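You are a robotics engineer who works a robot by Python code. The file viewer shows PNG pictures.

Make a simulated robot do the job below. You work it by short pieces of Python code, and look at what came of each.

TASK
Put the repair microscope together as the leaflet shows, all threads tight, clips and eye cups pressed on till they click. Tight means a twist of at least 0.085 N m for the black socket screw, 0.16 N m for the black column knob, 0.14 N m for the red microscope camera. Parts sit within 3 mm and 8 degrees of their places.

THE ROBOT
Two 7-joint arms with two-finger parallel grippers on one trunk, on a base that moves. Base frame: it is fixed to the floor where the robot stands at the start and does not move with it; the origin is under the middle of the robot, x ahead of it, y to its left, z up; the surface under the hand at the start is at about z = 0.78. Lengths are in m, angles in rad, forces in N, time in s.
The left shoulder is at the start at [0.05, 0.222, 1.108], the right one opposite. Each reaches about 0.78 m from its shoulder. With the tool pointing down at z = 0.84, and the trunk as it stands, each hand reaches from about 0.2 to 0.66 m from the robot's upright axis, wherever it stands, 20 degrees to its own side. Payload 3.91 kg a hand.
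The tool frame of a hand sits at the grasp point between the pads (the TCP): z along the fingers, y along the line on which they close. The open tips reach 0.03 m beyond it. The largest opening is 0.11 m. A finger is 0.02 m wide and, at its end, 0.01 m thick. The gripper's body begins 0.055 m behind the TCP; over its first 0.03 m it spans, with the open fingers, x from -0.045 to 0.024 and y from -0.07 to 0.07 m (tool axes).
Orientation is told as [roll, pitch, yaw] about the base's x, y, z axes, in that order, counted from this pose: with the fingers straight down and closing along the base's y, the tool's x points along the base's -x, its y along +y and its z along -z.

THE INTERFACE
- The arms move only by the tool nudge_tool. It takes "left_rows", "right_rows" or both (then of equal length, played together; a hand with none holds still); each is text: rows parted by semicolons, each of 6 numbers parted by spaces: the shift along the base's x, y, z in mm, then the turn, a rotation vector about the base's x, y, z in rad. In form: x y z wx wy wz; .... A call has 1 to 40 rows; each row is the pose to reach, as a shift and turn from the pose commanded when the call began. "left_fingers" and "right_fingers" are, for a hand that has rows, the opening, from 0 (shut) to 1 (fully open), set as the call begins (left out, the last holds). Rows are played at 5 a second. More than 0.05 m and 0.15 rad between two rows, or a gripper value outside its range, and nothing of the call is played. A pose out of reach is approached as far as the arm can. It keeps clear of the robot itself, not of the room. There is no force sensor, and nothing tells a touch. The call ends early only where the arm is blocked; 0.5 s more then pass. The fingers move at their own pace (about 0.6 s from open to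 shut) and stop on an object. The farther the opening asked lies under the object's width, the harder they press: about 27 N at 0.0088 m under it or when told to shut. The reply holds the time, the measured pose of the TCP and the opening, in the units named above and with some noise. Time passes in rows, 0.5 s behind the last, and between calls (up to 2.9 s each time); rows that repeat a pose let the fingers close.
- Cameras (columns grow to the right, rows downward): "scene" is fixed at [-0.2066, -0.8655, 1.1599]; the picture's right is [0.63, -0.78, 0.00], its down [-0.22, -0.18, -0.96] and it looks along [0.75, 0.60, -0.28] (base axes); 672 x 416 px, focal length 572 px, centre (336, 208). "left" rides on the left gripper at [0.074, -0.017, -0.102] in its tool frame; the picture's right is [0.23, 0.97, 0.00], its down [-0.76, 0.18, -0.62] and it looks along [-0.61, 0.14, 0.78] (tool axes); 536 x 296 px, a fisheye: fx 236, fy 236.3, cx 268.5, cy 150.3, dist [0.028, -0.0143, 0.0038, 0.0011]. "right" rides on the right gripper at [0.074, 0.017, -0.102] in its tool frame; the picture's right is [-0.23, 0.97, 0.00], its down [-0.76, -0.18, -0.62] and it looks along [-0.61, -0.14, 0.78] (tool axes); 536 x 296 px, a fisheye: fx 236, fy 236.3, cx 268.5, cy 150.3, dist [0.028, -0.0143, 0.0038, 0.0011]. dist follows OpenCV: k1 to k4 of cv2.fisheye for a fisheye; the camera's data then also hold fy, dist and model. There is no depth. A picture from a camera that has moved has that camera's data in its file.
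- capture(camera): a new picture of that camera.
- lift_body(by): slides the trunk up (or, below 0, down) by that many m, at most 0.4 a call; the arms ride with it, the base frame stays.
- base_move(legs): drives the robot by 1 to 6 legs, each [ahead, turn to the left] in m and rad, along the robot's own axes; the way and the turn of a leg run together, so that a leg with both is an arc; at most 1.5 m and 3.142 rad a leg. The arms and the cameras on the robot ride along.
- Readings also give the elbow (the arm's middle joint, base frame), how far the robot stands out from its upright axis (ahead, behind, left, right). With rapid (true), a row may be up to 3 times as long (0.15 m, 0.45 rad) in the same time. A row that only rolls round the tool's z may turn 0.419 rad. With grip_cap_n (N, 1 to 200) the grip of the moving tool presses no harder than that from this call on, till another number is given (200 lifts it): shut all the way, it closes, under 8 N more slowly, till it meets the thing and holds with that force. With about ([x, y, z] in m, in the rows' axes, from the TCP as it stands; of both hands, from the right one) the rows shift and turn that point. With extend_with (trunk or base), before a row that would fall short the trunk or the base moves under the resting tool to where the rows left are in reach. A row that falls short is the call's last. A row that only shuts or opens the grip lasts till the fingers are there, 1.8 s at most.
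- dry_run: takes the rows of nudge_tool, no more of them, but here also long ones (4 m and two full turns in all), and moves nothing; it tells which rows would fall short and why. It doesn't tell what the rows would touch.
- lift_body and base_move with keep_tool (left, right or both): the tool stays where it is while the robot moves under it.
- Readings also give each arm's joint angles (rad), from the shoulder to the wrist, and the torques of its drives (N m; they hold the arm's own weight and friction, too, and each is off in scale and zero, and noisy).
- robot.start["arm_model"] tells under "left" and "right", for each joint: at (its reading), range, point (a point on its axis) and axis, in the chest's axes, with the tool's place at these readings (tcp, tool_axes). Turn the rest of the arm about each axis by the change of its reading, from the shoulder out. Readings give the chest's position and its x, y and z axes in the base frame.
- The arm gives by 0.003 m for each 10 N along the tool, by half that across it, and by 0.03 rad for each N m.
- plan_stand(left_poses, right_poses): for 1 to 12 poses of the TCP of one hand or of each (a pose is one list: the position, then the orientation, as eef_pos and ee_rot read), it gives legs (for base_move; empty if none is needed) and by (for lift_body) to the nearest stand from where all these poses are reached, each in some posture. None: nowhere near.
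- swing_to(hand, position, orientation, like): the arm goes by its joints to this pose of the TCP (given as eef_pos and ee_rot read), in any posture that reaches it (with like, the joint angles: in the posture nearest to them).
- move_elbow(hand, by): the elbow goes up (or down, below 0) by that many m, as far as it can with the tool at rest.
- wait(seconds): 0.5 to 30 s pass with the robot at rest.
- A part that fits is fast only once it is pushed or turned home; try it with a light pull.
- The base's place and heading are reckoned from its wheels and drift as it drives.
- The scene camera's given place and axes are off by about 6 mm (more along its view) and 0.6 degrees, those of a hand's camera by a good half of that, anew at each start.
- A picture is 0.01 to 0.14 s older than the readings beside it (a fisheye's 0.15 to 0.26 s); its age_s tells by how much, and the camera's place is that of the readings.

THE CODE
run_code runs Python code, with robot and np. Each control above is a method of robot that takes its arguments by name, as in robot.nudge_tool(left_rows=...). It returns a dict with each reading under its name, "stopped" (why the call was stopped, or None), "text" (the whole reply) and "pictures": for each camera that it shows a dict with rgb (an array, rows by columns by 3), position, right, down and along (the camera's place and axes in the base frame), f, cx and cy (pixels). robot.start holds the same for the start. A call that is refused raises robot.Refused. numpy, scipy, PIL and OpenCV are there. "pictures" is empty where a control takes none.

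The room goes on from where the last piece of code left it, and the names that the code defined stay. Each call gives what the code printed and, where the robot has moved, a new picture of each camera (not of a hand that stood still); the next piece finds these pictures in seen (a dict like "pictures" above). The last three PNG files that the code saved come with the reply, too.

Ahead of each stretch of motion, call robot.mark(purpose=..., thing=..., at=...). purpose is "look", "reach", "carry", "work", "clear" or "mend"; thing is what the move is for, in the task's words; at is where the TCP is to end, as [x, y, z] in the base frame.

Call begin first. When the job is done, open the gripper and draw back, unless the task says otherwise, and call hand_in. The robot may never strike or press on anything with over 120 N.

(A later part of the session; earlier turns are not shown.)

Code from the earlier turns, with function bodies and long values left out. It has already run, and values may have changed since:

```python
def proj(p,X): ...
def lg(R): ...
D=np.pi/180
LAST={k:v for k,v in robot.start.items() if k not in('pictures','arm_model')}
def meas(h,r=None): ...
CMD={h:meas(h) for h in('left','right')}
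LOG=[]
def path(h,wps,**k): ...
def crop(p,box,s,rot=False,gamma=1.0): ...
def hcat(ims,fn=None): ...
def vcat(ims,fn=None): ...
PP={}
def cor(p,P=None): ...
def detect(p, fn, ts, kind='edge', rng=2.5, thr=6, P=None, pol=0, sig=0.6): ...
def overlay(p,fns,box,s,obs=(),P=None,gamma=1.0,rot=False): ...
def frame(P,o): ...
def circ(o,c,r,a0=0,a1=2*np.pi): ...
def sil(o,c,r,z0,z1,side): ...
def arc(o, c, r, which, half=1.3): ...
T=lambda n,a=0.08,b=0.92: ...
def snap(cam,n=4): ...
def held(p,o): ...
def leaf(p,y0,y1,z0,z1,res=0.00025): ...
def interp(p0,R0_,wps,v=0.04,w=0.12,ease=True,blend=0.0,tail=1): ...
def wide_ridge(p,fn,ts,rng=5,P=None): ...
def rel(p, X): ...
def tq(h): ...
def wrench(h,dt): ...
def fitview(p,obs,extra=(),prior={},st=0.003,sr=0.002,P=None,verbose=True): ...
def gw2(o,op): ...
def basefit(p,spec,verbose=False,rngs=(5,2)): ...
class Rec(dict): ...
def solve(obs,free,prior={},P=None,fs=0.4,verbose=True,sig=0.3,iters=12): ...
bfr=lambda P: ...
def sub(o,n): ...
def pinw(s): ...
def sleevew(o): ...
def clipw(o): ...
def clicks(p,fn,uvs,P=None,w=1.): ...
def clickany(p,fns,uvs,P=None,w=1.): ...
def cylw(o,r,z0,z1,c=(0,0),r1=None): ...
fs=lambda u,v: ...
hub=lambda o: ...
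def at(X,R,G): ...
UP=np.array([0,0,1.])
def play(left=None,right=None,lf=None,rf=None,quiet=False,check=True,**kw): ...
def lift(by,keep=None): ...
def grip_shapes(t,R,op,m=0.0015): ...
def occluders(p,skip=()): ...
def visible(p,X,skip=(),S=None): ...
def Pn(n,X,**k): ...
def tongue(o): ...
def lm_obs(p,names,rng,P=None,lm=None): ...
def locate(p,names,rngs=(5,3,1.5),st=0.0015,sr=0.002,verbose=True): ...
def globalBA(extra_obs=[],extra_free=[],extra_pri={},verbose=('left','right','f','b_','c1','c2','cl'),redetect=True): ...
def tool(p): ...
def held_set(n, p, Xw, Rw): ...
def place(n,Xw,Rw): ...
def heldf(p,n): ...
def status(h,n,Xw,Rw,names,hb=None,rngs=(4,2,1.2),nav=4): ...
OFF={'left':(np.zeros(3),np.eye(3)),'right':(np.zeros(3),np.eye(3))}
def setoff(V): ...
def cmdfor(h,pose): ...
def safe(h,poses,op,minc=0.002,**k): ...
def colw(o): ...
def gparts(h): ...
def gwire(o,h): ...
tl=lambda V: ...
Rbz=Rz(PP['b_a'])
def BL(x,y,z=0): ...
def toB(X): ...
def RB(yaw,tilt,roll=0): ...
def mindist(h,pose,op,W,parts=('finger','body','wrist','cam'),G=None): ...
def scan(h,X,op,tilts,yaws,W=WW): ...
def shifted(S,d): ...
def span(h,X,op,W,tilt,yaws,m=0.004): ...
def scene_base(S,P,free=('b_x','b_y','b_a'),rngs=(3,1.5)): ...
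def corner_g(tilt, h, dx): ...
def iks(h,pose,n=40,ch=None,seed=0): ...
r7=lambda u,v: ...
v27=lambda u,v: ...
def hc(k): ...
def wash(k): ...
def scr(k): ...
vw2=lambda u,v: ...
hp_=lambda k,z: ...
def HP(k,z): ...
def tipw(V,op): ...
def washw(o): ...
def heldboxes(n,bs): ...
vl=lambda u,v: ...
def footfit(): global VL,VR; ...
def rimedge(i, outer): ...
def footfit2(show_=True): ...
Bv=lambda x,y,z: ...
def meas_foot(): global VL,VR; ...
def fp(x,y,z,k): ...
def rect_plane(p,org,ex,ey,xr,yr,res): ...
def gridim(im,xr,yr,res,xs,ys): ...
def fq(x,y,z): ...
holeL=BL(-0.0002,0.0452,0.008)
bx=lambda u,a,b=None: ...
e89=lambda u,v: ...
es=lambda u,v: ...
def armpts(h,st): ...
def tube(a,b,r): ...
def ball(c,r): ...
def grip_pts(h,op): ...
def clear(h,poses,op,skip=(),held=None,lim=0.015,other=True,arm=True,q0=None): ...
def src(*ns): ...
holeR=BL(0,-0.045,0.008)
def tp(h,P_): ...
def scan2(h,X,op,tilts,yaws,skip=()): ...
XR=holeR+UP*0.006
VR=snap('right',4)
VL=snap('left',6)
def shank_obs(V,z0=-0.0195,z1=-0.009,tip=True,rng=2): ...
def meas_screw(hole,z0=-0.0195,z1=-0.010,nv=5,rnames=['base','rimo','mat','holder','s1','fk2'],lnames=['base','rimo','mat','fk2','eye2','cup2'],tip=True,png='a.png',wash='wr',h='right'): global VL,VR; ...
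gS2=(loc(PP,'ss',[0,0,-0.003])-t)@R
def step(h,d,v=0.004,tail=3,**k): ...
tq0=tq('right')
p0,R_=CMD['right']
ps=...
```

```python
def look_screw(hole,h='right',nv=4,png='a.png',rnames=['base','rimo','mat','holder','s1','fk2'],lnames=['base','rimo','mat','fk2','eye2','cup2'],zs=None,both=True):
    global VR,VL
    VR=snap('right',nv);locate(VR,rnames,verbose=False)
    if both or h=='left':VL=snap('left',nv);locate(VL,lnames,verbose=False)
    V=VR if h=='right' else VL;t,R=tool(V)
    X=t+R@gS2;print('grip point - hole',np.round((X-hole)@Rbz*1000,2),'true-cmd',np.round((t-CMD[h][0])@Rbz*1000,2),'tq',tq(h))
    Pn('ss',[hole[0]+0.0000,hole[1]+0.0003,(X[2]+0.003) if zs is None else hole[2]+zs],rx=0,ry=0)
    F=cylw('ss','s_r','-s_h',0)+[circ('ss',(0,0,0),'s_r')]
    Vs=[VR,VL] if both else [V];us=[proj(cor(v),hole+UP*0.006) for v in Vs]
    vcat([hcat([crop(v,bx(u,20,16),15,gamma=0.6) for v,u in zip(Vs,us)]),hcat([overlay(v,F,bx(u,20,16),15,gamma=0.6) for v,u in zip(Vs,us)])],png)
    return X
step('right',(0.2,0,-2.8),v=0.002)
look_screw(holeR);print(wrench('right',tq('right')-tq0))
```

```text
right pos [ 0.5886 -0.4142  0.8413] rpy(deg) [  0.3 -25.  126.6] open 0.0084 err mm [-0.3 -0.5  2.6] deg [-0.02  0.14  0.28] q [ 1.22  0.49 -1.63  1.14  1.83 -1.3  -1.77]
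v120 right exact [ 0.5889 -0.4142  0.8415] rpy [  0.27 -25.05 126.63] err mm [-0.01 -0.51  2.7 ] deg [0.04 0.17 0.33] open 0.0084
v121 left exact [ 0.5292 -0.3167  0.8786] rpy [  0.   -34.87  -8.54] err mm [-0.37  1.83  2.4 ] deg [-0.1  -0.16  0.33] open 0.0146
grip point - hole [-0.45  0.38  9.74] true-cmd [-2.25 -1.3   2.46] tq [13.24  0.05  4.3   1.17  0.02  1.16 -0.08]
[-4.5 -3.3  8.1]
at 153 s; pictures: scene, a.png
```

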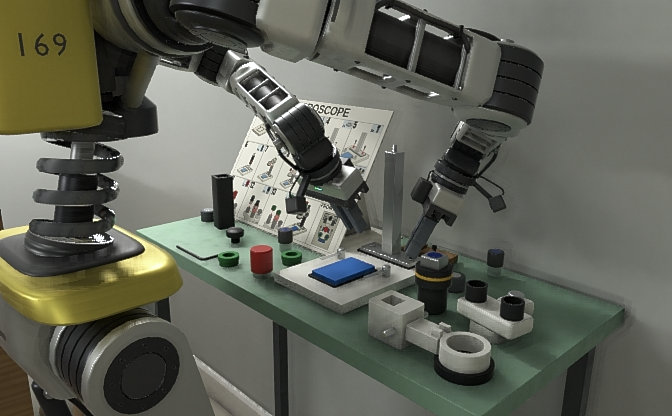

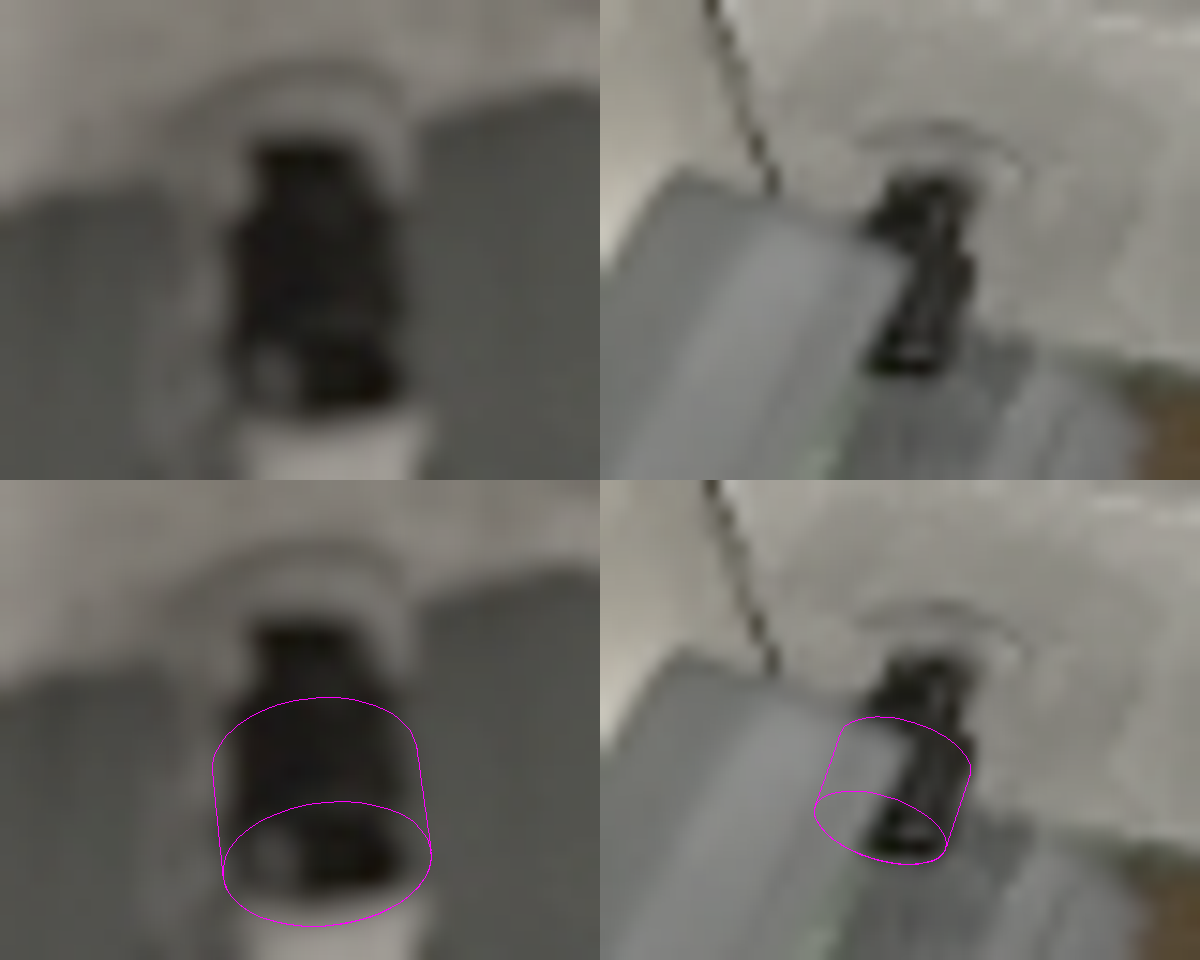

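```python
OFF['right']=(np.array([-0.0017,-0.0007,-0.0007]),np.eye(3))
axR=holeR+Bv(-0.1,0.4,0)
def spose(h,ax,yaw,z,tilt=25,g=None): return cmdfor(h,at(ax+UP*z*1e-3,RB(yaw,tilt),gS2 if g is None else g))
def sweep(h,ax,y0,y1,z0,z1,tilt=25,g=None,w=8.0,tail=0,ease=True):
    n=int(np.ceil(abs(y1-y0)/w+(1.0 if ease else 0)));wt=np.ones(n)
    if ease and n>2:wt[0]=0.55;wt[-1]=0.45
    s=np.cumsum(wt)/wt.sum();out=[spose(h,ax,y0+(y1-y0)*a,z0+(z1-z0)*a,tilt,g) for a in s];return out+[out[-1]]*tail
c=spose('right',axR,135,8.0);print('cmd now - nominal',np.round((CMD['right'][0]-c[0])@Rbz*1000,1))
P_=sweep('right',axR,135,45,7.8,7.6,tail=3)
safe('right',tp('right',P_),0.0085,skip=('washR',),minc=0.001)
robot.mark(purpose='work',thing='black socket screw',at=[float(x) for x in P_[-1][0]])
play(right=P_)
look_screw(holeR,zs=0.0115)
```

```text
cmd now - nominal [ 0.5  0.4 -1.5]
right 16 rows; near: finger-column 2.6@12, body-otherhand 8.6@12, finger-base 10.9@12, body-column 13.2@12 | ik err 0.0000 margin 0.72 q_end [ 0.84  0.75 -1.28  1.78  0.9  -1.03  0.27]
right pos [ 0.5746 -0.4125  0.8404] rpy(deg) [ -0.2 -25.3  36.5] open 0.0084 err mm [-0.1 -0.7  0.6] deg [ 0.07 -0.35 -0.12] q [ 1.15  0.78 -1.68  1.79  0.97 -0.84  0.44]
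v122 right exact [ 0.5742 -0.4111  0.8413] rpy [ -0.17 -25.37  36.56] err mm [-0.46  0.71  1.5 ] deg [ 0.1  -0.39 -0.06] open 0.0084
v123 left exact [ 0.5294 -0.3167  0.8786] rpy [  0.   -34.87  -8.54] err mm [-0.18  1.84  2.39] deg [-0.1  -0.15  0.34] open 0.0146
grip point - hole [0.68 0.22 9.02] true-cmd [-0.93 -1.34  0.63] tq [10.22  1.48  4.98  2.19 -0.15  0.69 -0.06]
at 156 s; pictures: scene, right, a.png
```

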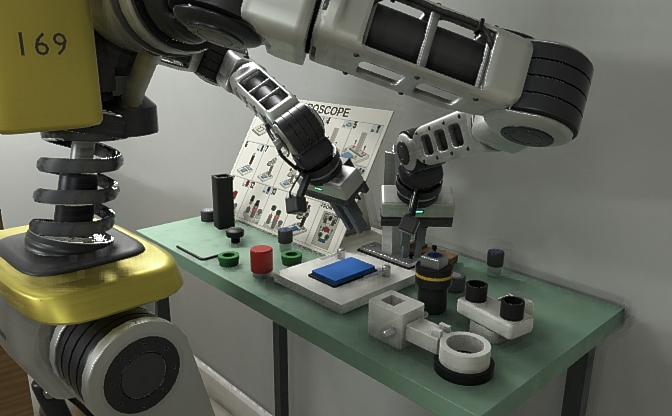

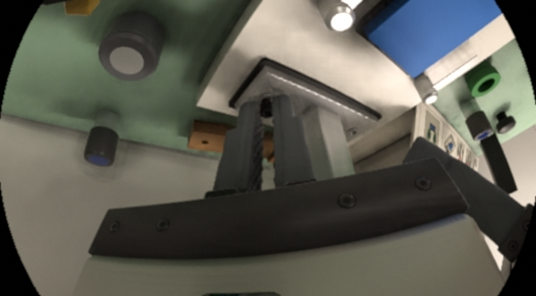

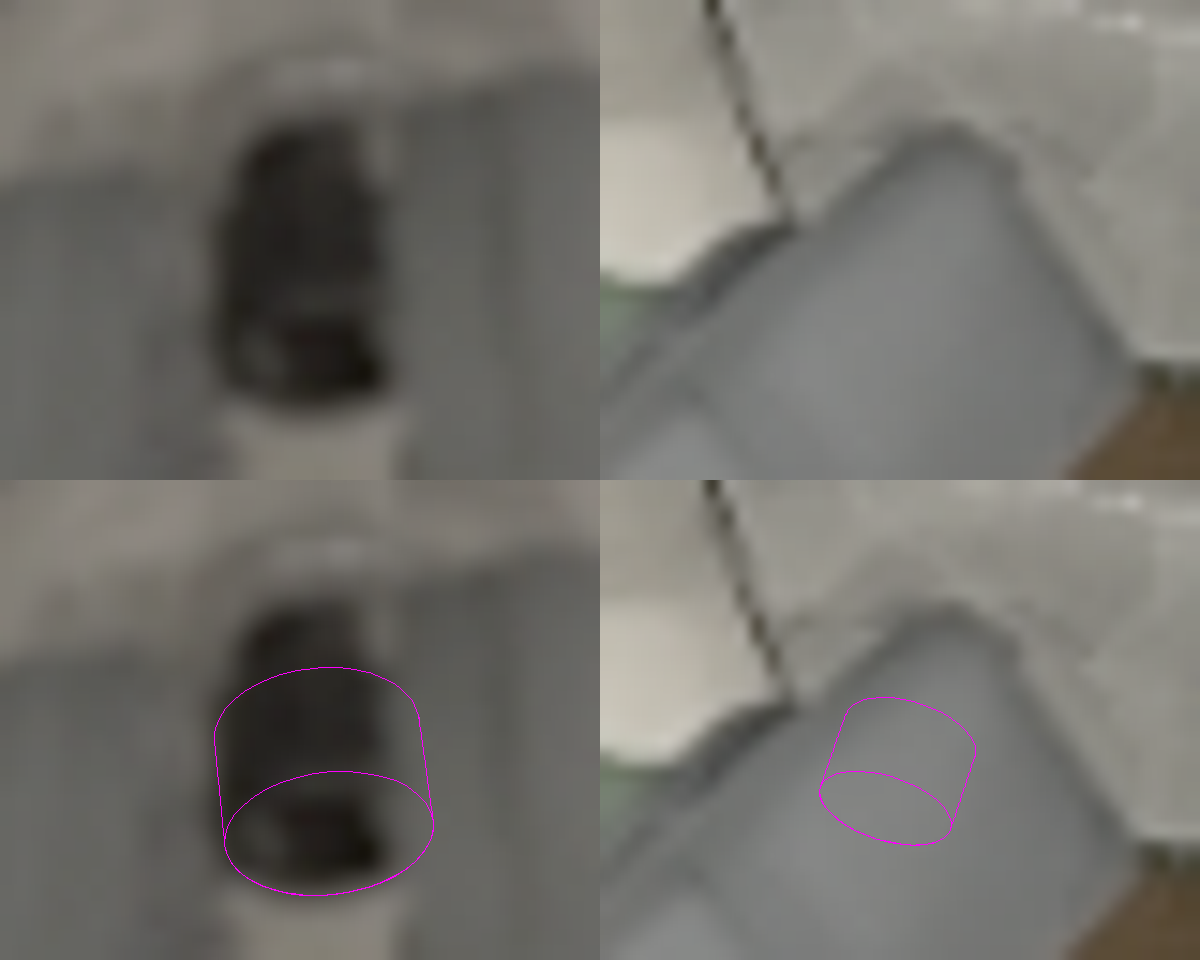

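```python
P_=[spose('right',axR,45,8.8)]+sweep('right',axR,45,146,8.8,9.2,tail=3)
safe('right',tp('right',P_),0.0145,skip=('washR',),minc=0.001)
play(right=[P_[0]]+P_,rf=0.0145/0.11)
look_screw(holeR,zs=0.011,nv=6)
```

```text
right 18 rows; near: finger-column 3.8@0, body-otherhand 8.6@0, body-column 11.6@14, finger-base 12.1@0 | ik err 0.0000 margin 0.52 q_end [ 1.11  0.44 -1.41  1.07  1.64 -1.48 -1.94]
right pos [ 0.5887 -0.4132  0.8413] rpy(deg) [ -0.1 -25.2 137.3] open 0.0145 err mm [-1.  -0.3 -0.1] deg [ 0.18  0.04 -0.25] q [ 1.23  0.44 -1.64  1.07  1.83 -1.38 -1.95]
v124 right exact [ 0.5898 -0.4124  0.8414] rpy [ -0.19 -25.2  137.47] err mm [ 0.08  0.43 -0.03] deg [ 0.26  0.03 -0.15] open 0.0145
v125 left exact [ 0.5285 -0.3167  0.8779] rpy [  0.1  -34.89  -8.56] err mm [-1.05  1.88  1.76] deg [-0.02 -0.18  0.38] open 0.0146
grip point - hole [-0.89  0.19  9.37] true-cmd [-2.26 -1.33 -0.6 ] tq [15.17  0.64  4.66  1.75  0.44 -0.01 -0.03]
at 160 s; pictures: scene, right, a.png
```

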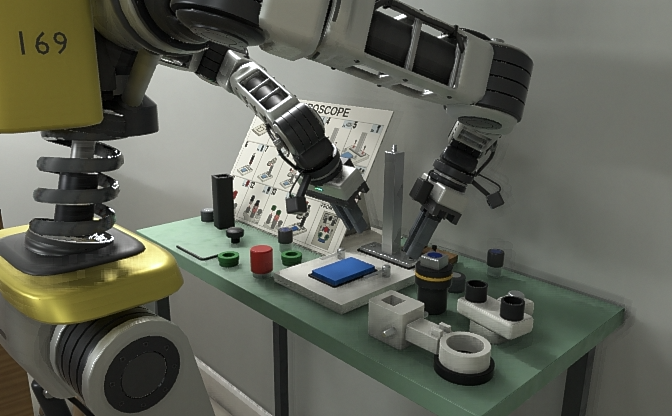

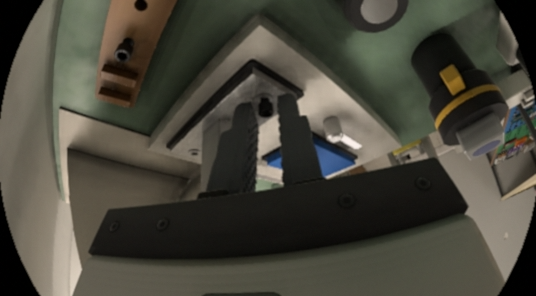

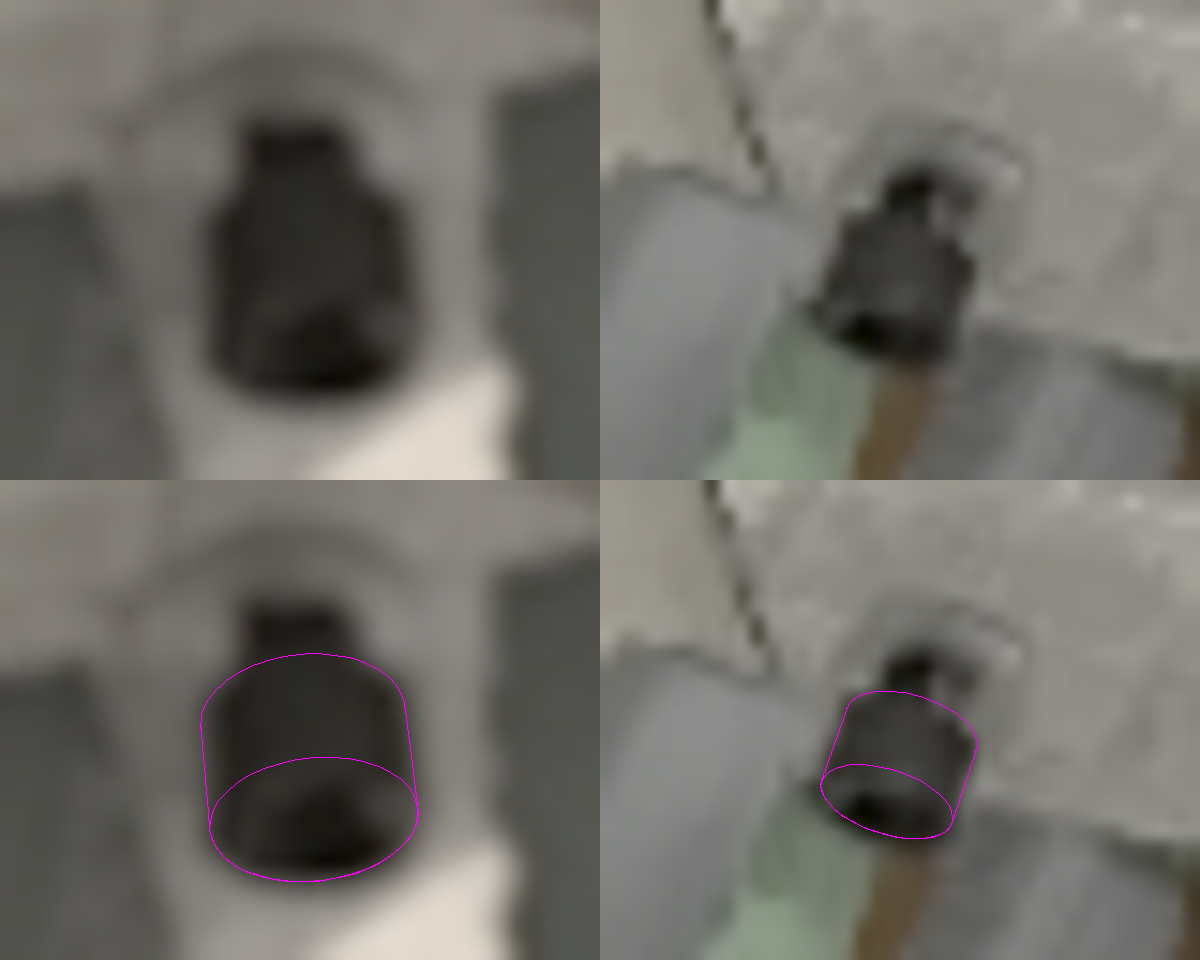

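```python
def headfit(Vs,hole,z0,png=None,verbose=True):
    Pn('ss',hole+Bv(-0.1,0.3,z0),rx=0,ry=0)
    for rng in(2.5,1.5):
        O=[]
        for V in Vs:
            O+=[detect(V,arc('ss',(0,0,0),'s_r','far',1.0),T(9),'edge',rng,4)]+[detect(V,sil('ss',(0,0,0),'s_r',-0.004,-0.0005,s),T(5),'edge',rng,4) for s in(1,-1)]
        solve(O,['ss_x','ss_y','ss_z'],{'ss_x':(hole[0],0.0004),'ss_y':(hole[1]+0.0003,0.0004)},verbose=False)
    X=(frame(PP,'ss')[0]-hole)@Rbz*1000
    if verbose:print('head top - hole',np.round(X,2))
    if png:
        F=cylw('ss','s_r','-s_h',0)+[circ('ss',(0,0,0),'s_r')];us=[proj(cor(v),hole+UP*0.006) for v in Vs]
        vcat([hcat([crop(v,bx(u,20,16),15,gamma=0.6) for v,u in zip(Vs,us)]),hcat([overlay(v,F,bx(u,20,16),15,gamma=0.6,obs=O) for v,u in zip(Vs,us)])],png)
    return X
PP['s_r']=0.0045
headfit([VR,VL],holeR,11.3);headfit([VL],holeR,11.3);headfit([VR],holeR,11.3)
axR=holeR+Bv(0.3,0.6,0)
TURN=[90.]
def stroke(h,ax,ya,yb,z,dz=-0.3,tilt=25,g=None,op=0.0145,back=True,w=8.4,press=1.0,zb=None):
    P_=[spose(h,ax,ya,z,tilt,g)]*2+sweep(h,ax,ya,yb,z-press*0.5,z-press+dz,tilt,g,w=w)
    play(**{h:P_,h[0]+'f':0},grip_cap_n=200,quiet=True,check=False);a=tq(h);o=LAST[h+'_opening'];TURN[0]+=ya-yb;err=np.round((meas(h)[0]-CMD[h][0])@Rbz*1000,1)
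    print('turned %.0f open %.4f tq %s err %s'%(TURN[0],o,a,err))
    if back:
        zb=z+dz if zb is None else zb
        P_=[spose(h,ax,yb,z+dz-0.3,tilt,g)]*2+sweep(h,ax,yb,ya,z+dz-0.3,zb,tilt,g,w=w)
        play(**{h:P_,h[0]+'f':op/0.11},quiet=True,check=False)
z=8.7
for i in range(3):
    stroke('right',axR,146,44,z);z-=0.3
look_screw(holeR,zs=0.011,nv=6)
headfit([VR,VL],holeR,10.5,'a.png');headfit([VL],holeR,10.5);headfit([VR],holeR,10.5)
```

```text
head top - hole [-0.03  0.04 11.63]
head top - hole [-0.13  0.09 11.71]
head top - hole [-0.21  0.2  11.44]
turned 192 open 0.0089 tq [10.5   1.43  5.04  1.75 -0.15  0.54 -0.04] err [-0.6 -0.   1.4]
turned 294 open 0.0086 tq [11.59 -0.21  6.04  2.46 -0.09  0.93 -0.01] err [0.  1.2 0.7]
turned 396 open 0.0087 tq [11.74 -0.59  5.7   2.36  0.14  0.82  0.01] err [-1.6  0.2  1.8]
v126 right exact [ 0.5912 -0.413   0.8384] rpy [ -0.1  -25.12 137.72] err mm [ 1.02 -0.29 -1.6 ] deg [0.15 0.03 0.14] open 0.0141
v127 left exact [ 0.5284 -0.3167  0.8779] rpy [  0.11 -34.89  -8.56] err mm [-1.15  1.89  1.76] deg [-0.01 -0.18  0.38] open 0.0146
grip point - hole [-0.01  2.03  7.6 ] true-cmd [-1.84  0.37 -0.94] tq [14.85  0.44  4.94  0.9   0.49 -0.16 -0.08]
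head top - hole [ 0.13  0.04 10.83]
head top - hole [ 0.    0.24 11.  ]
head top - hole [-0.24  0.3  10.48]
at 183 s; pictures: scene, a.png
```

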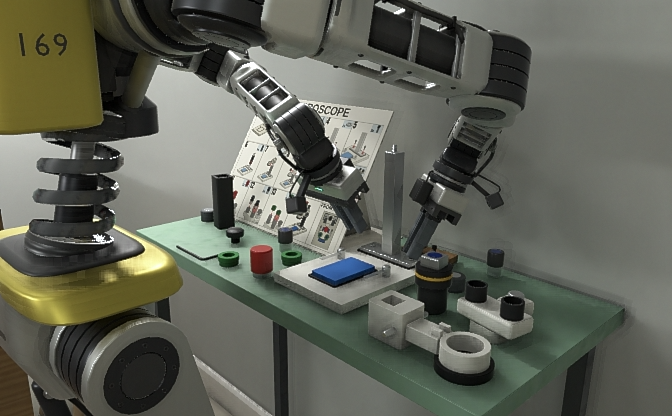

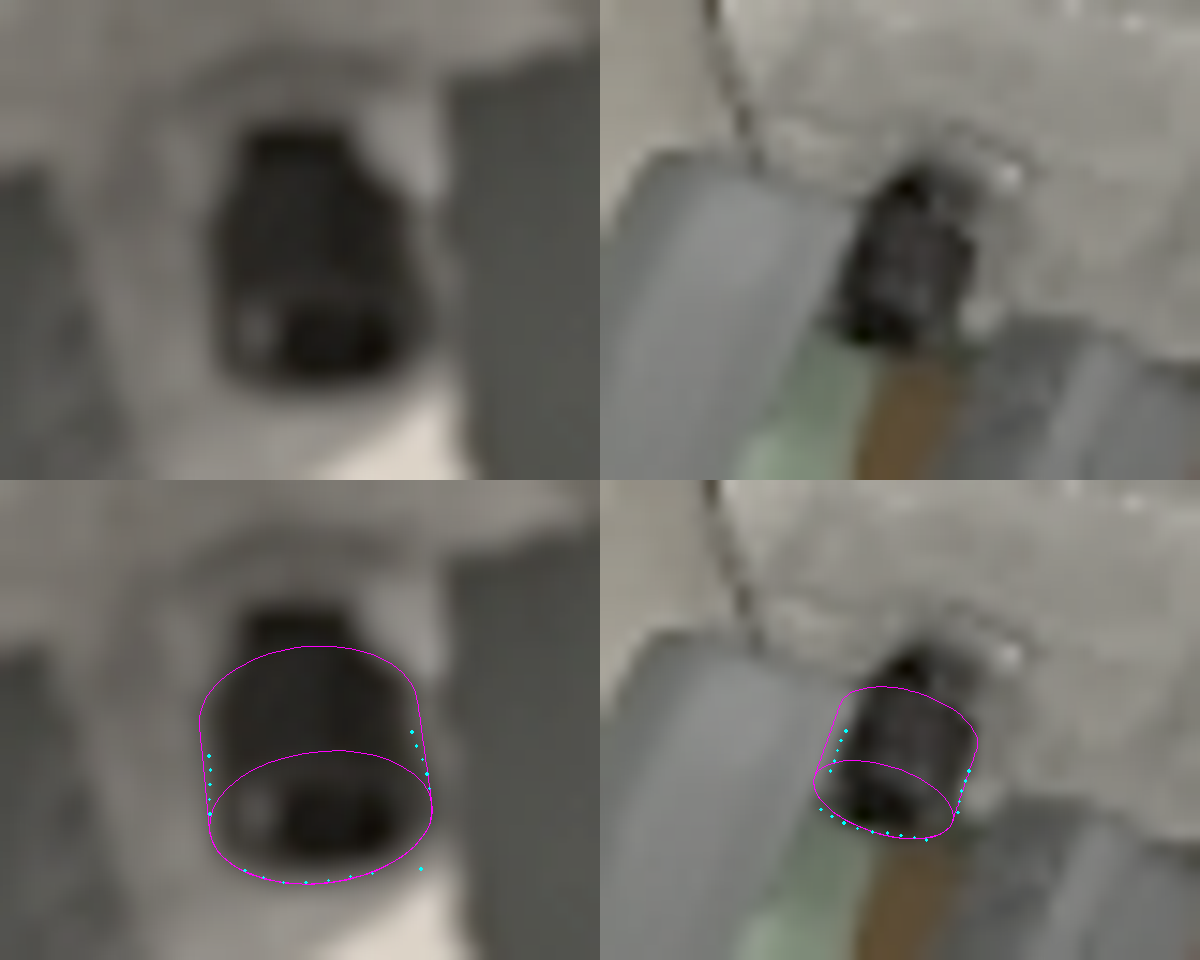

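```python
CORN=np.array([0.01,0,0.0295])
def rpose(h,ax,yaw,tilt,dx,s,zc):
    R=RB(yaw,tilt);u=R[:,0]*[1,1,0];u/=np.linalg.norm(u);n=np.cross(UP,u)
    return cmdfor(h,at(ax+(u*dx+n*s+UP*zc)*1e-3,R,CORN))
def loops(h,ax,yaw,tilt,d0,d1,s,zc,n,zc1=None,ns=3):
    zc1=zc if zc1 is None else zc1;out=[]
    for k in range(n):
        for sg,(a,b) in((-1,(d0,d1)),(1,(d1,d0))):
            zz=lambda d:zc+(zc1-zc)*(d-d0)/(d1-d0)
            out+=[rpose(h,ax,yaw,tilt,a,sg*s*0.6,zz(a)),rpose(h,ax,yaw,tilt,a,sg*s,zz(a))]+[rpose(h,ax,yaw,tilt,a+(b-a)*i/ns,sg*s,zz(a+(b-a)*i/ns)) for i in range(1,ns+1)]
    return out
axR=holeR+Bv(0.0,0.2,0)
P_=loops('right',axR,100,20,1.5,15.5,4.4,3.2,2)
safe('right',tp('right',P_[:10]),0.0145,skip=('washR',),minc=0.001,q0=[1.25,0.65,-1.71,1.54,1.5,-1.0,-0.67])
stroke('right',axR,146,100,8.0,dz=-0.1,back=False)
c0=CMD['right'];P0=[c0]*2+interp(*c0,[rpose('right',axR,100,20,1.5,0,3.2)],v=0.004,w=0.05,tail=0,ease=False)
P_=P0+P_+[rpose('right',axR,100,20,2,2,3.4)]+[rpose('right',axR,100,20,3,0,3.4)]*3
play(right=P_,rf=0.0145/0.11)
look_screw(holeR,zs=0.009,nv=6)
headfit([VR],holeR,9,'a.png');headfit([VR],holeR,10.5)
```

```text
right 10 rows; near: finger-column 3.2@0, body-column 11.0@1, finger-base 11.5@0 | ik err 0.0000 margin 0.84 q_end [ 1.04  0.63 -1.39  1.45  1.46 -1.17 -0.98]
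turned 442 open 0.0088 tq [14.    0.51  5.73  1.44  0.25  1.09 -0.01] err [-1.4  0.4  1.6]
right pos [ 0.5826 -0.4103  0.8395] rpy(deg) [  0.2 -20.1  91.3] open 0.0149 err mm [-0.2 -0.2 -1.2] deg [ 0.05  0.22 -0.14] q [ 1.33  0.62 -1.85  1.45  1.74 -0.92 -0.98]
v128 right exact [ 0.5829 -0.4103  0.8383] rpy [  0.13 -20.08  91.31] err mm [ 0.09 -0.25 -2.44] deg [ 0.08  0.13 -0.19] open 0.0149
v129 left exact [ 0.5285 -0.3166  0.8779] rpy [  0.1  -34.88  -8.55] err mm [-1.05  1.99  1.75] deg [-0.02 -0.18  0.38] open 0.0146
grip point - hole [0.51 4.46 6.39] true-cmd [-0.43 -0.45 -2.12] tq [13.47  1.25  5.44  1.42  0.29  0.29 -0.04]
head top - hole [0.12 0.33 9.97]
head top - hole [0.12 0.33 9.98]
at 191 s; pictures: scene, right, a.png
```

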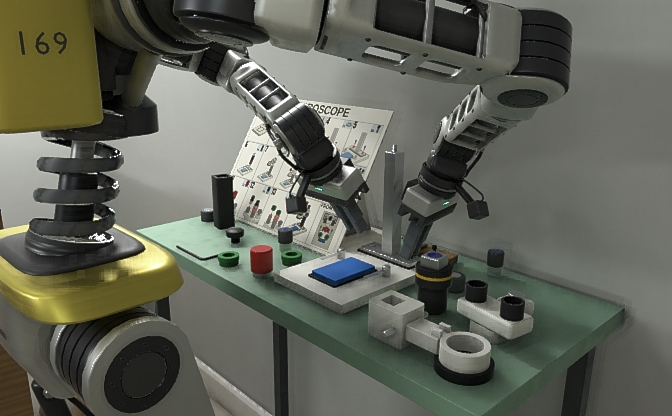

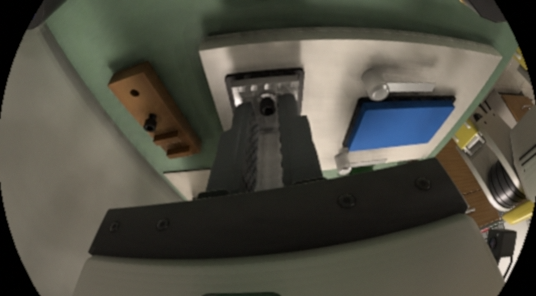

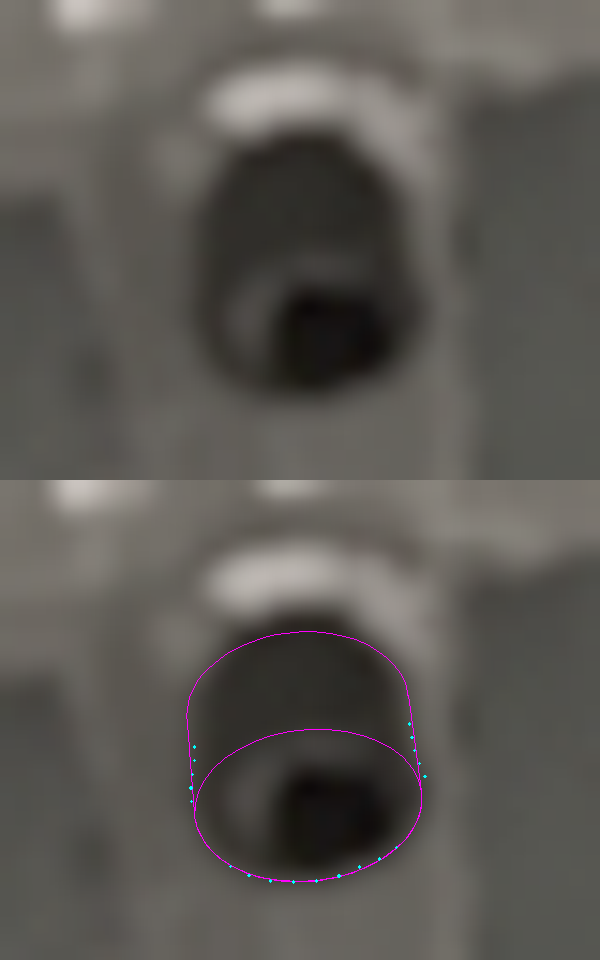

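```python
OFF['right']=(np.array([-0.0010,-0.0005,-0.0016]),np.eye(3))
P_=loops('right',axR,100,20,1.5,15.5,4.5,3.0,2,ns=4)
P_=P_+[rpose('right',axR,100,20,2,1.5,3.0)]+[rpose('right',axR,100,20,3,0,3.0)]*3
play(right=P_,rf=0.0118/0.11)
look_screw(holeR,zs=0.009,nv=6,both=False)
headfit([VR],holeR,9,'a.png');headfit([VR],holeR,8)
```

```text
right pos [ 0.5823 -0.4099  0.8413] rpy(deg) [ -0.1 -20.1  91.7] open 0.0118 err mm [0.2 0.4 0.1] deg [ 0.06 -0.11  0.15] q [ 1.34  0.63 -1.85  1.46  1.73 -0.92 -0.99]
v130 right exact [ 0.5812 -0.4107  0.8405] rpy [ -0.14 -20.09  91.81] err mm [-0.93 -0.42 -0.74] deg [ 0.1  -0.13  0.22] open 0.0118
grip point - hole [-0.75  3.79  8.48] true-cmd [-1.08 -0.84 -0.54] tq [13.53  1.15  5.27  1.48  0.34  0.28 -0.07]
head top - hole [-0.04  0.35  9.89]
head top - hole [-0.04  0.36  9.89]
at 197 s; pictures: scene, right, a.png
```

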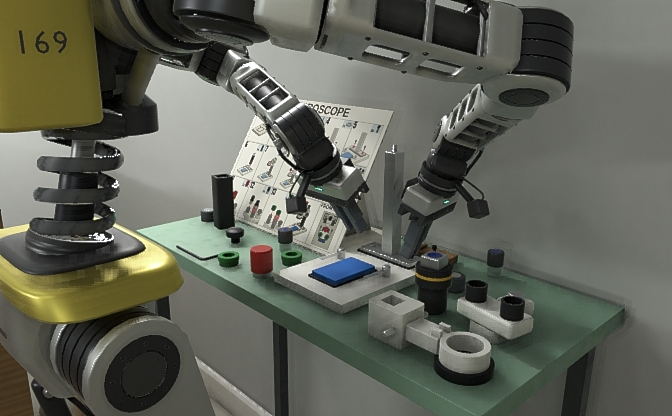

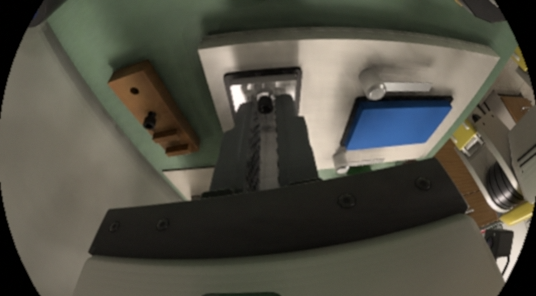

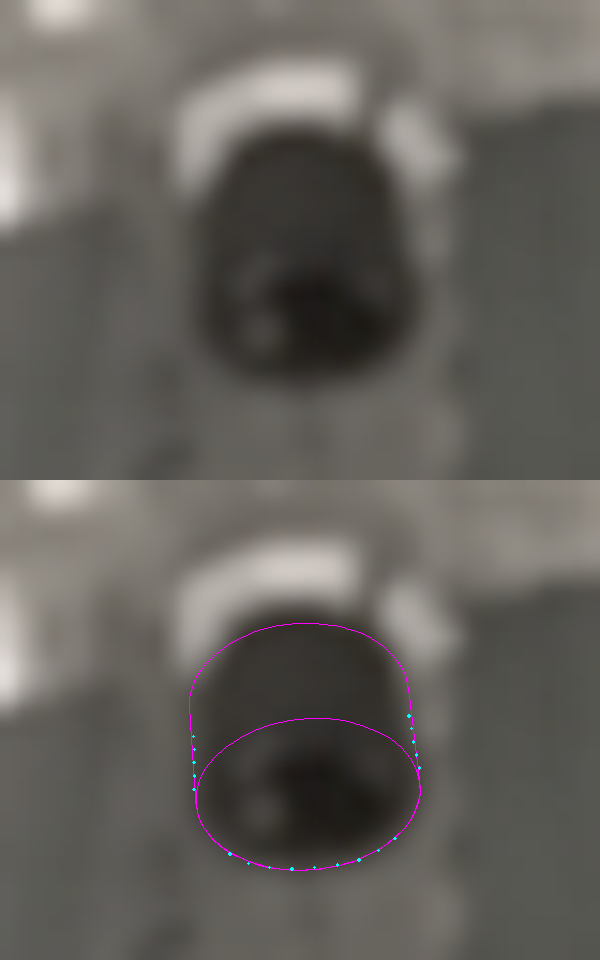

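```python
gL=corner_g(40,0.004,0.0025);print(gL)
Lw=(BL(-0.075,0.225,0.095),RB(-15,30))
print('left now',np.round(toB(CMD['left'][0]),3))
P_=path('left',[Lw]);qL=clear('left',P_,0.0146)
cpL=Lw[0]+Lw[1]@[0.074,-0.017,-0.102];print('cam',np.round(toB(cpL),3),np.linalg.norm(cpL-holeL))
for y in(15,0,-15,-30):
    clear('right',[at(holeL+UP*0.006,RB(y,40),gL)],0.0145,q0=[1.15,0.75,-1.63,1.83,0.8,-0.98,0.8],skip=('washL',),other=Lw,lim=0.03)
    print([ (np.round(q,2),round(m,2),np.round(toB(e),2)) for q,m,e in iks('right',at(holeL+UP*0.006,RB(y,40),gL),12)][:2])
def fakecam(h,pose):
    s=-1 if h=='left' else 1;R=pose[1];V0=VL if h=='left' else VR
    q={k:V0[k] for k in('f','cx','cy','fy','dist','model')};q.update(position=pose[0]+R@[0.074,s*0.017,-0.102],right=R@[-s*0.23,0.97,0],down=R@[-0.76,-s*0.18,-0.62],along=R@[-0.61,-s*0.14,0.78]);return q
print(proj(fakecam('left',Lw),holeL))
scan2('right',XR,0.0135,[24,25,26],range(10,165,5))
```

```text
[0.0055 0.     0.028 ]
left now [-0.064  0.035  0.079]
left 8 rows; near:  | ik err 0.0000 margin 0.28 q_end [ 1.26  0.9  -1.82  2.2  -2.55  1.1  -1.86]
cam [-0.191  0.238  0.146] 0.304447077863234
right 1 rows; near: finger-column 2.0@0, body-column 4.9@0, finger-base 10.3@0, finger-leaflet 18.9@0, finger-table 27.5@0 | ik err 0.0000 margin 0.71 q_end [ 0.9   0.47 -1.58  1.81  0.23 -1.19  1.35]
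[(array([ 0.7 ,  0.45, -1.34,  1.81,  0.15, -1.23,  1.16]), np.float64(0.71), array([-0.22, -0.26,  0.2 ])), (array([ 0.25,  0.21, -0.78,  1.81, -0.06, -1.25,  0.62]), np.float64(0.61), array([-0.32, -0.2 ,  0.13]))]
right 1 rows; near: finger-column 2.0@0, finger-base 10.3@0, body-column 12.3@0, finger-leaflet 16.7@0, finger-table 27.5@0 | ik err 0.0000 margin 0.60 q_end [ 0.88  0.36 -1.56  1.75  0.19 -1.41  1.56]
[(array([ 0.7 ,  0.34, -1.34,  1.75,  0.07, -1.44,  1.37]), np.float64(0.57), array([-0.22, -0.23,  0.19])), (array([ 0.27,  0.12, -0.83,  1.75, -0.25, -1.39,  0.89]), np.float64(0.52), array([-0.31, -0.18,  0.13]))]
right 1 rows; near: finger-column 2.0@0, finger-leaflet 10.2@0, finger-base 10.3@0, body-column 19.6@0, body-leaflet 21.6@0, finger-table 27.5@0 | ik err 0.0000 margin 0.41 q_end [ 0.87  0.24 -1.54  1.64  0.2  -1.6   1.74]
[(array([ 0.3 ,  0.01, -0.85,  1.64, -0.4 , -1.53,  1.11]), np.float64(0.41), array([-0.31, -0.14,  0.13])), (array([ 0.73,  0.23, -1.36,  1.64,  0.05, -1.61,  1.59]), np.float64(0.39), array([-0.21, -0.2 ,  0.19]))]
right 1 rows; near: finger-column 2.0@0, finger-leaflet 3.6@0, body-leaflet 6.4@0, finger-base 10.3@0, wrist-otherhand 13.7@0, forearm-otherhand 19.0@0, body-column 27.0@0, body-support 27.2@0, finger-table 27.5@0 | ik err 0.0000 margin 0.27 q_end [ 0.87  0.13 -1.5   1.5   0.22 -1.74  1.9 ]
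[(array([ 1.36,  0.01, -2.12,  1.5 , -2.34,  1.48, -0.79]), np.float64(0.41), array([-0.12, -0.13,  0.34])), (array([ 0.35, -0.1 , -0.84,  1.5 , -0.5 , -1.66,  1.32]), np.float64(0.3), array([-0.3 , -0.11,  0.14]))]
[131.5613  91.6204]
        10   15   20   25   30   35   40   45   50   55   60   65   70   75   80   85   90   95  100  105  110  115  120  125  130  135  140  145  150  155  160
  24:    1    4    7    9    9    9   10   10   11   12   13   13   13   13   13   13   13   13   13   13   13   13   13   12   11   10   10    9    9    6    1
  25:    2    5    8    9   10   10   11   12   13   13   13   13   13   13   13   13   13   13   13   13   13   13   13   13   13   12   11   10   10    5    0
  26:    4    7   10   10   11   11   12   12   12   12   12   12   12   12   13   13   13   13   13   13   13   13   13   13   13   13   12   11   10    3   -1
at 197 s; pictures: none, as the robot has not moved
```

```python
Lw=(BL(-0.072,0.165,0.075),RB(-18,28))
PL=path('left',[(CMD['left'][0]+Bv(-8,60,8),CMD['left'][1]),Lw],v=0.025,blend=0.01);qL=safe('left',PL,0.0146)
clear('right',[at(holeL+UP*z_,RB(y,40),gL) for y,z_ in((14,0.03),(14,0.006),(5,0.006),(-5,0.006))],0.0145,q0=[1.15,0.75,-1.63,1.83,0.8,-0.98,0.8],skip=('washL',),other=Lw,lim=0.03)
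print(proj(fakecam('left',Lw),holeL),proj(fakecam('left',Lw),holeR))
gS2=corner_g(25,0.0045,0.0045);print(gS2)
axR=holeR+Bv(0.1,0.3,0)
z=7.0
c0=CMD['right'];PR=interp(*c0,[spose('right',axR,104,z)],v=0.004,w=0.1,tail=0,ease=False)+sweep('right',axR,104,147,z,z)
clear('right',tp('right',PR+sweep('right',axR,147,22,z,z)),0.0145,skip=('washR',),other=Lw)
robot.mark(purpose='work',thing='black socket screw',at=[float(x) for x in PR[-1][0]])
play(left=PL,right=PR,rf=0.0145/0.11,grip_cap_n=200)
def stroke(h,ax,ya,yb,z,dz=-0.3,tilt=25,g=None,op=0.0145,back=True,w=8.4,wb=None,press=0.8,zb=None,cap=200):
    P_=[spose(h,ax,ya,z,tilt,g)]*2+sweep(h,ax,ya,yb,z-press*0.5,z-press+dz,tilt,g,w=w)
    play(**{h:P_,h[0]+'f':0},grip_cap_n=cap,quiet=True,check=False,**({'rapid':True} if w>8.5 else {}));a=tq(h);o=LAST[h+'_opening'];TURN[0]+=ya-yb;err=np.round((meas(h)[0]-CMD[h][0])@Rbz*1000,1)
    print('turned %.0f open %.4f tq %s err %s %s'%(TURN[0],o,a,err,np.round(lg(meas(h)[1]@CMD[h][1].T)/D,1)))
    if back:
        zb=z+dz if zb is None else zb;wb=wb or w
        P_=[spose(h,ax,yb,z+dz-0.3,tilt,g)]*2+sweep(h,ax,yb,ya,z+dz-0.3,zb,tilt,g,w=wb)
        play(**{h:P_,h[0]+'f':op/0.11},quiet=True,check=False,**({'rapid':True} if wb>8.5 else {}))
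for i in range(3):
    stroke('right',axR,147,23,z);z-=0.25
look_screw(holeR,zs=0.009,nv=6,both=False)
headfit([VR],holeR,9,'a.png')
```

```text
left 9 rows; near:  | ik err 0.0000 margin 0.31 q_end [ 1.3   0.66 -1.91  2.09 -2.53  1.12 -1.76]
right 4 rows; near: finger-column 2.0@1, body-column 5.6@0, finger-base 10.3@1, finger-leaflet 14.7@3, wrist-otherhand 17.1@3, forearm-otherhand 21.8@3, body-otherhand 22.8@2, finger-table 27.5@1 | ik err 0.0000 margin 0.52 q_end [ 0.79  0.32 -1.45  1.72  0.12 -1.49  1.53]
[171.3363 111.8035] [113.1524 113.3043]
[0.004  0.     0.0273]
right 26 rows; near: finger-column 2.5@2, body-column 9.8@25, finger-base 10.8@2 | ik err 0.0000 margin 0.54 q_end [ 0.74  0.68 -1.2   1.83  0.63 -1.21  0.75]
left pos [ 0.5409 -0.1869  0.8743] rpy(deg) [  0.3 -28.1 -26.2] open 0.0146 err mm [0.3 2.1 1.8] deg [ 0.24 -0.2   0.38] q [ 1.47  0.6  -2.09  2.1  -2.51  1.04 -1.62]
right pos [ 0.5878 -0.4116  0.8392] rpy(deg) [  0.1 -25.  138.5] open 0.0147 err mm [-0.2  0.1 -1.4] deg [-0.05  0.02 -0.04] q [ 1.29  0.42 -1.78  1.07  1.93 -1.32 -1.98]
turned 566 open 0.0087 tq [12.95  0.95  5.28  1.81 -0.32  0.23 -0.01] err [-0.3  0.4 -0.2] [-0.1  0.1  0. ]
turned 690 open 0.0089 tq [10.95  0.77  4.84  2.29 -0.1   0.26 -0.06] err [-0.2  0.9  0.5] [ 0.  -0.1 -0.1]
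turned 814 open 0.0087 tq [11.48  0.75  5.18  2.33 -0.11  0.06 -0.08] err [0.2 0.5 2.4] [ 0.   0.  -0.2]
v131 right exact [ 0.5879 -0.4112  0.8392] rpy [  0.06 -25.17 138.71] err mm [-0.08  0.55 -0.52] deg [0.07 0.16 0.19] open 0.0147
grip point - hole [-1.38  1.14  6.9 ] true-cmd [-2.29  0.15 -0.94] tq [14.97  1.11  4.64  0.95  0.36 -0.05 -0.04]
head top - hole [-0.05  0.04  9.22]
at 225 s; pictures: scene, right, left, a.png
```

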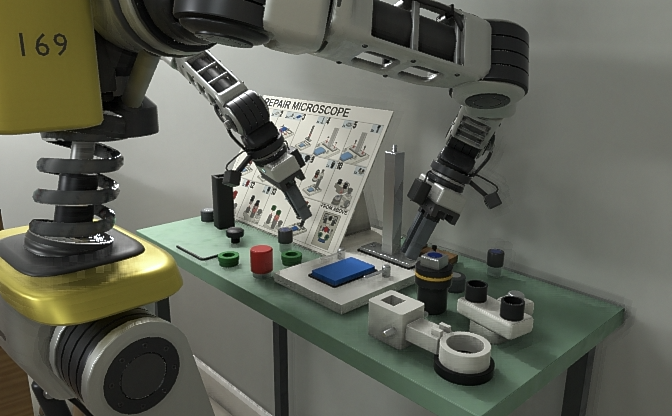

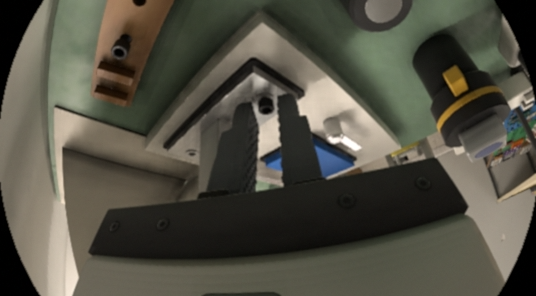

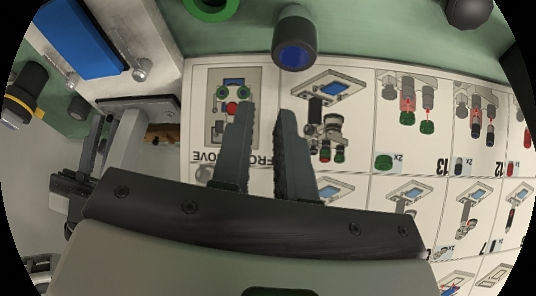

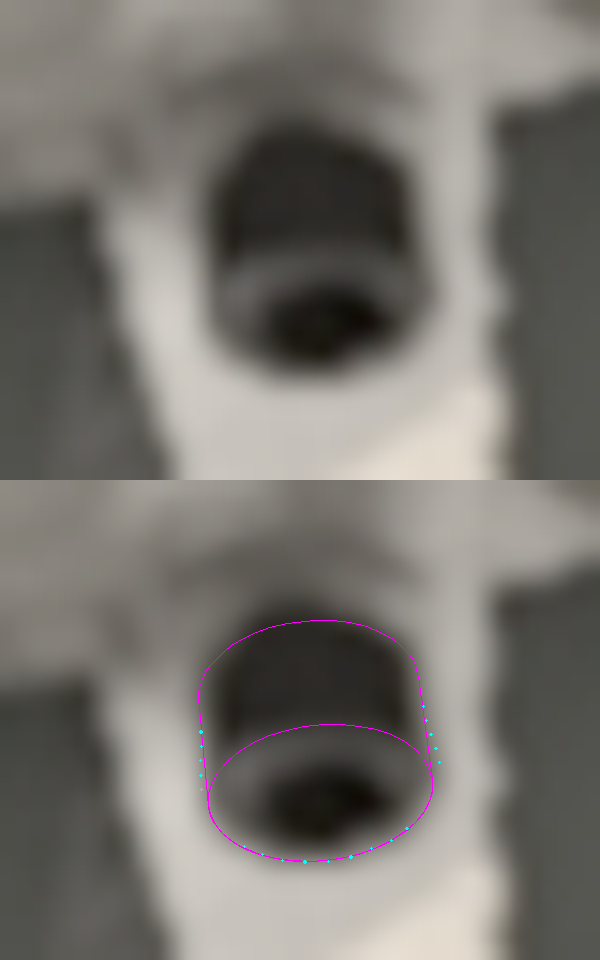

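```python
axR=holeR+Bv(0.4,0.2,0)
for i in range(4):
    stroke('right',axR,147,23,6.5 if i<2 else 6.3,dz=-0.1,press=0.2,wb=12)
look_screw(holeR,zs=0.009,nv=6,both=False)
headfit([VR],holeR,8,'a.png')
```

```text
turned 938 open 0.0085 tq [11.47  1.71  5.    1.95 -0.1  -0.21 -0.03] err [-0.2  0.8 -0.7] [-0.  -0.3  0.2]
turned 1062 open 0.0085 tq [13.31  2.32  5.96  0.64 -0.72 -0.06 -0.02] err [-0.6  0.9  0.7] [ 0.1 -0.  -0.1]
turned 1186 open 0.0084 tq [14.66  1.94  6.84  0.98 -0.87 -0.08 -0.03] err [-0.1  0.7 -1.7] [0.  0.4 0.1]
turned 1310 open 0.0083 tq [13.49  0.34  6.59  1.35 -0.7   0.44 -0.04] err [-0.1  0.3  0.1] [-0.3  0.2 -0.2]
v132 right exact [ 0.5883 -0.4104  0.839 ] rpy [  0.09 -25.28 138.87] err mm [-0.04  1.42 -0.82] deg [0.12 0.26 0.37] open 0.0141
grip point - hole [-1.2   0.85  6.56] true-cmd [-2.37 -0.05 -1.29] tq [15.58  1.13  4.35  0.73  0.32 -0.02 -0.03]
head top - hole [-0.09  0.03  7.79]
at 256 s; pictures: scene, a.png
```

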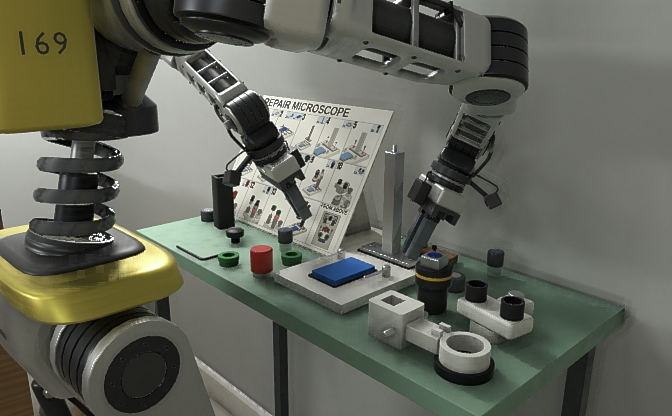

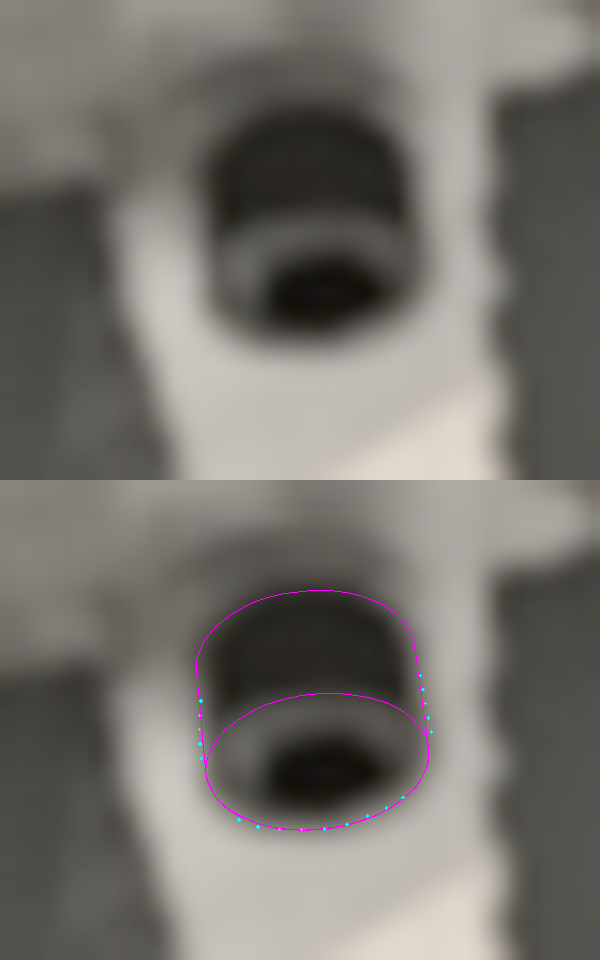

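```python
r=robot.capture(camera='right');print([k for k in r]);print(r['text'][:600])
print([np.array(l['right_joint torques'])[6] for l in LOG[-26:]])
```

```text
['stopped', 'text', 'taken', 'pictures']
taken
[np.float64(-0.06), np.float64(-0.03), np.float64(-0.04), np.float64(-0.1), np.float64(-0.01), np.float64(-0.08), np.float64(0.01), np.float64(-0.08), np.float64(-0.01), np.float64(-0.04), np.float64(-0.07), np.float64(-0.03), np.float64(-0.01), np.float64(-0.01), np.float64(-0.06), np.float64(-0.07), np.float64(-0.08), np.float64(-0.04), np.float64(-0.03), np.float64(-0.03), np.float64(-0.02), np.float64(-0.03), np.float64(-0.03), np.float64(-0.04), np.float64(-0.04), np.float64(-0.03)]
at 256 s; pictures: none, as the robot has not moved
```

```python
def back(h,ax,yb,ya,z,tilt=25,g=None,op=0.0145,wb=12,zb=None):
    P_=[spose(h,ax,yb,z,tilt,g)]*2+sweep(h,ax,yb,ya,z,z if zb is None else zb,tilt,g,w=wb)
    play(**{h:P_,h[0]+'f':op/0.11},quiet=True,check=False,**({'rapid':True} if wb>8.5 else {}))
axR=holeR+Bv(0.3,0.1,0)
for i in range(4):
    stroke('right',axR,147,23,6.3,dz=-0.1,press=0.1,back=False)
    if abs(tq('right')[6]+0.04)>0.065:print('torque');break
    back('right',axR,23,147,6.2,zb=6.3)
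look_screw(holeR,zs=0.007,nv=6,both=False)
headfit([VR],holeR,7,'a.png')
```

```text
turned 1434 open 0.0082 tq [13.2   1.57  5.9   0.72 -0.55 -0.19 -0.03] err [ 0.7 -0.5 -0.3] [-0.1 -0.2 -0.1]
turned 1558 open 0.0079 tq [12.79  0.12  6.33  1.29 -0.42  0.51 -0.03] err [-0.6  0.4  0.6] [-0.  -0.2 -0.1]
turned 1682 open 0.0076 tq [12.14  0.78  5.43  1.73 -0.36  0.03  0.03] err [-0.4  0.3  0.4] [-0.1 -0.1 -0. ]
torque
v133 right exact [ 0.573  -0.4081  0.8394] rpy [ -0.16 -25.18  14.55] err mm [-1.57  0.59 -0.25] deg [-0.1  -0.21 -0.06] open 0.0076
grip point - hole [ 0.23 -0.1   7.56] true-cmd [-1.1  -0.97 -0.19] tq [12.14  0.78  5.43  1.73 -0.36  0.03  0.03]
head top - hole [0.06 0.01 6.82]
at 276 s; pictures: scene, right, a.png
```

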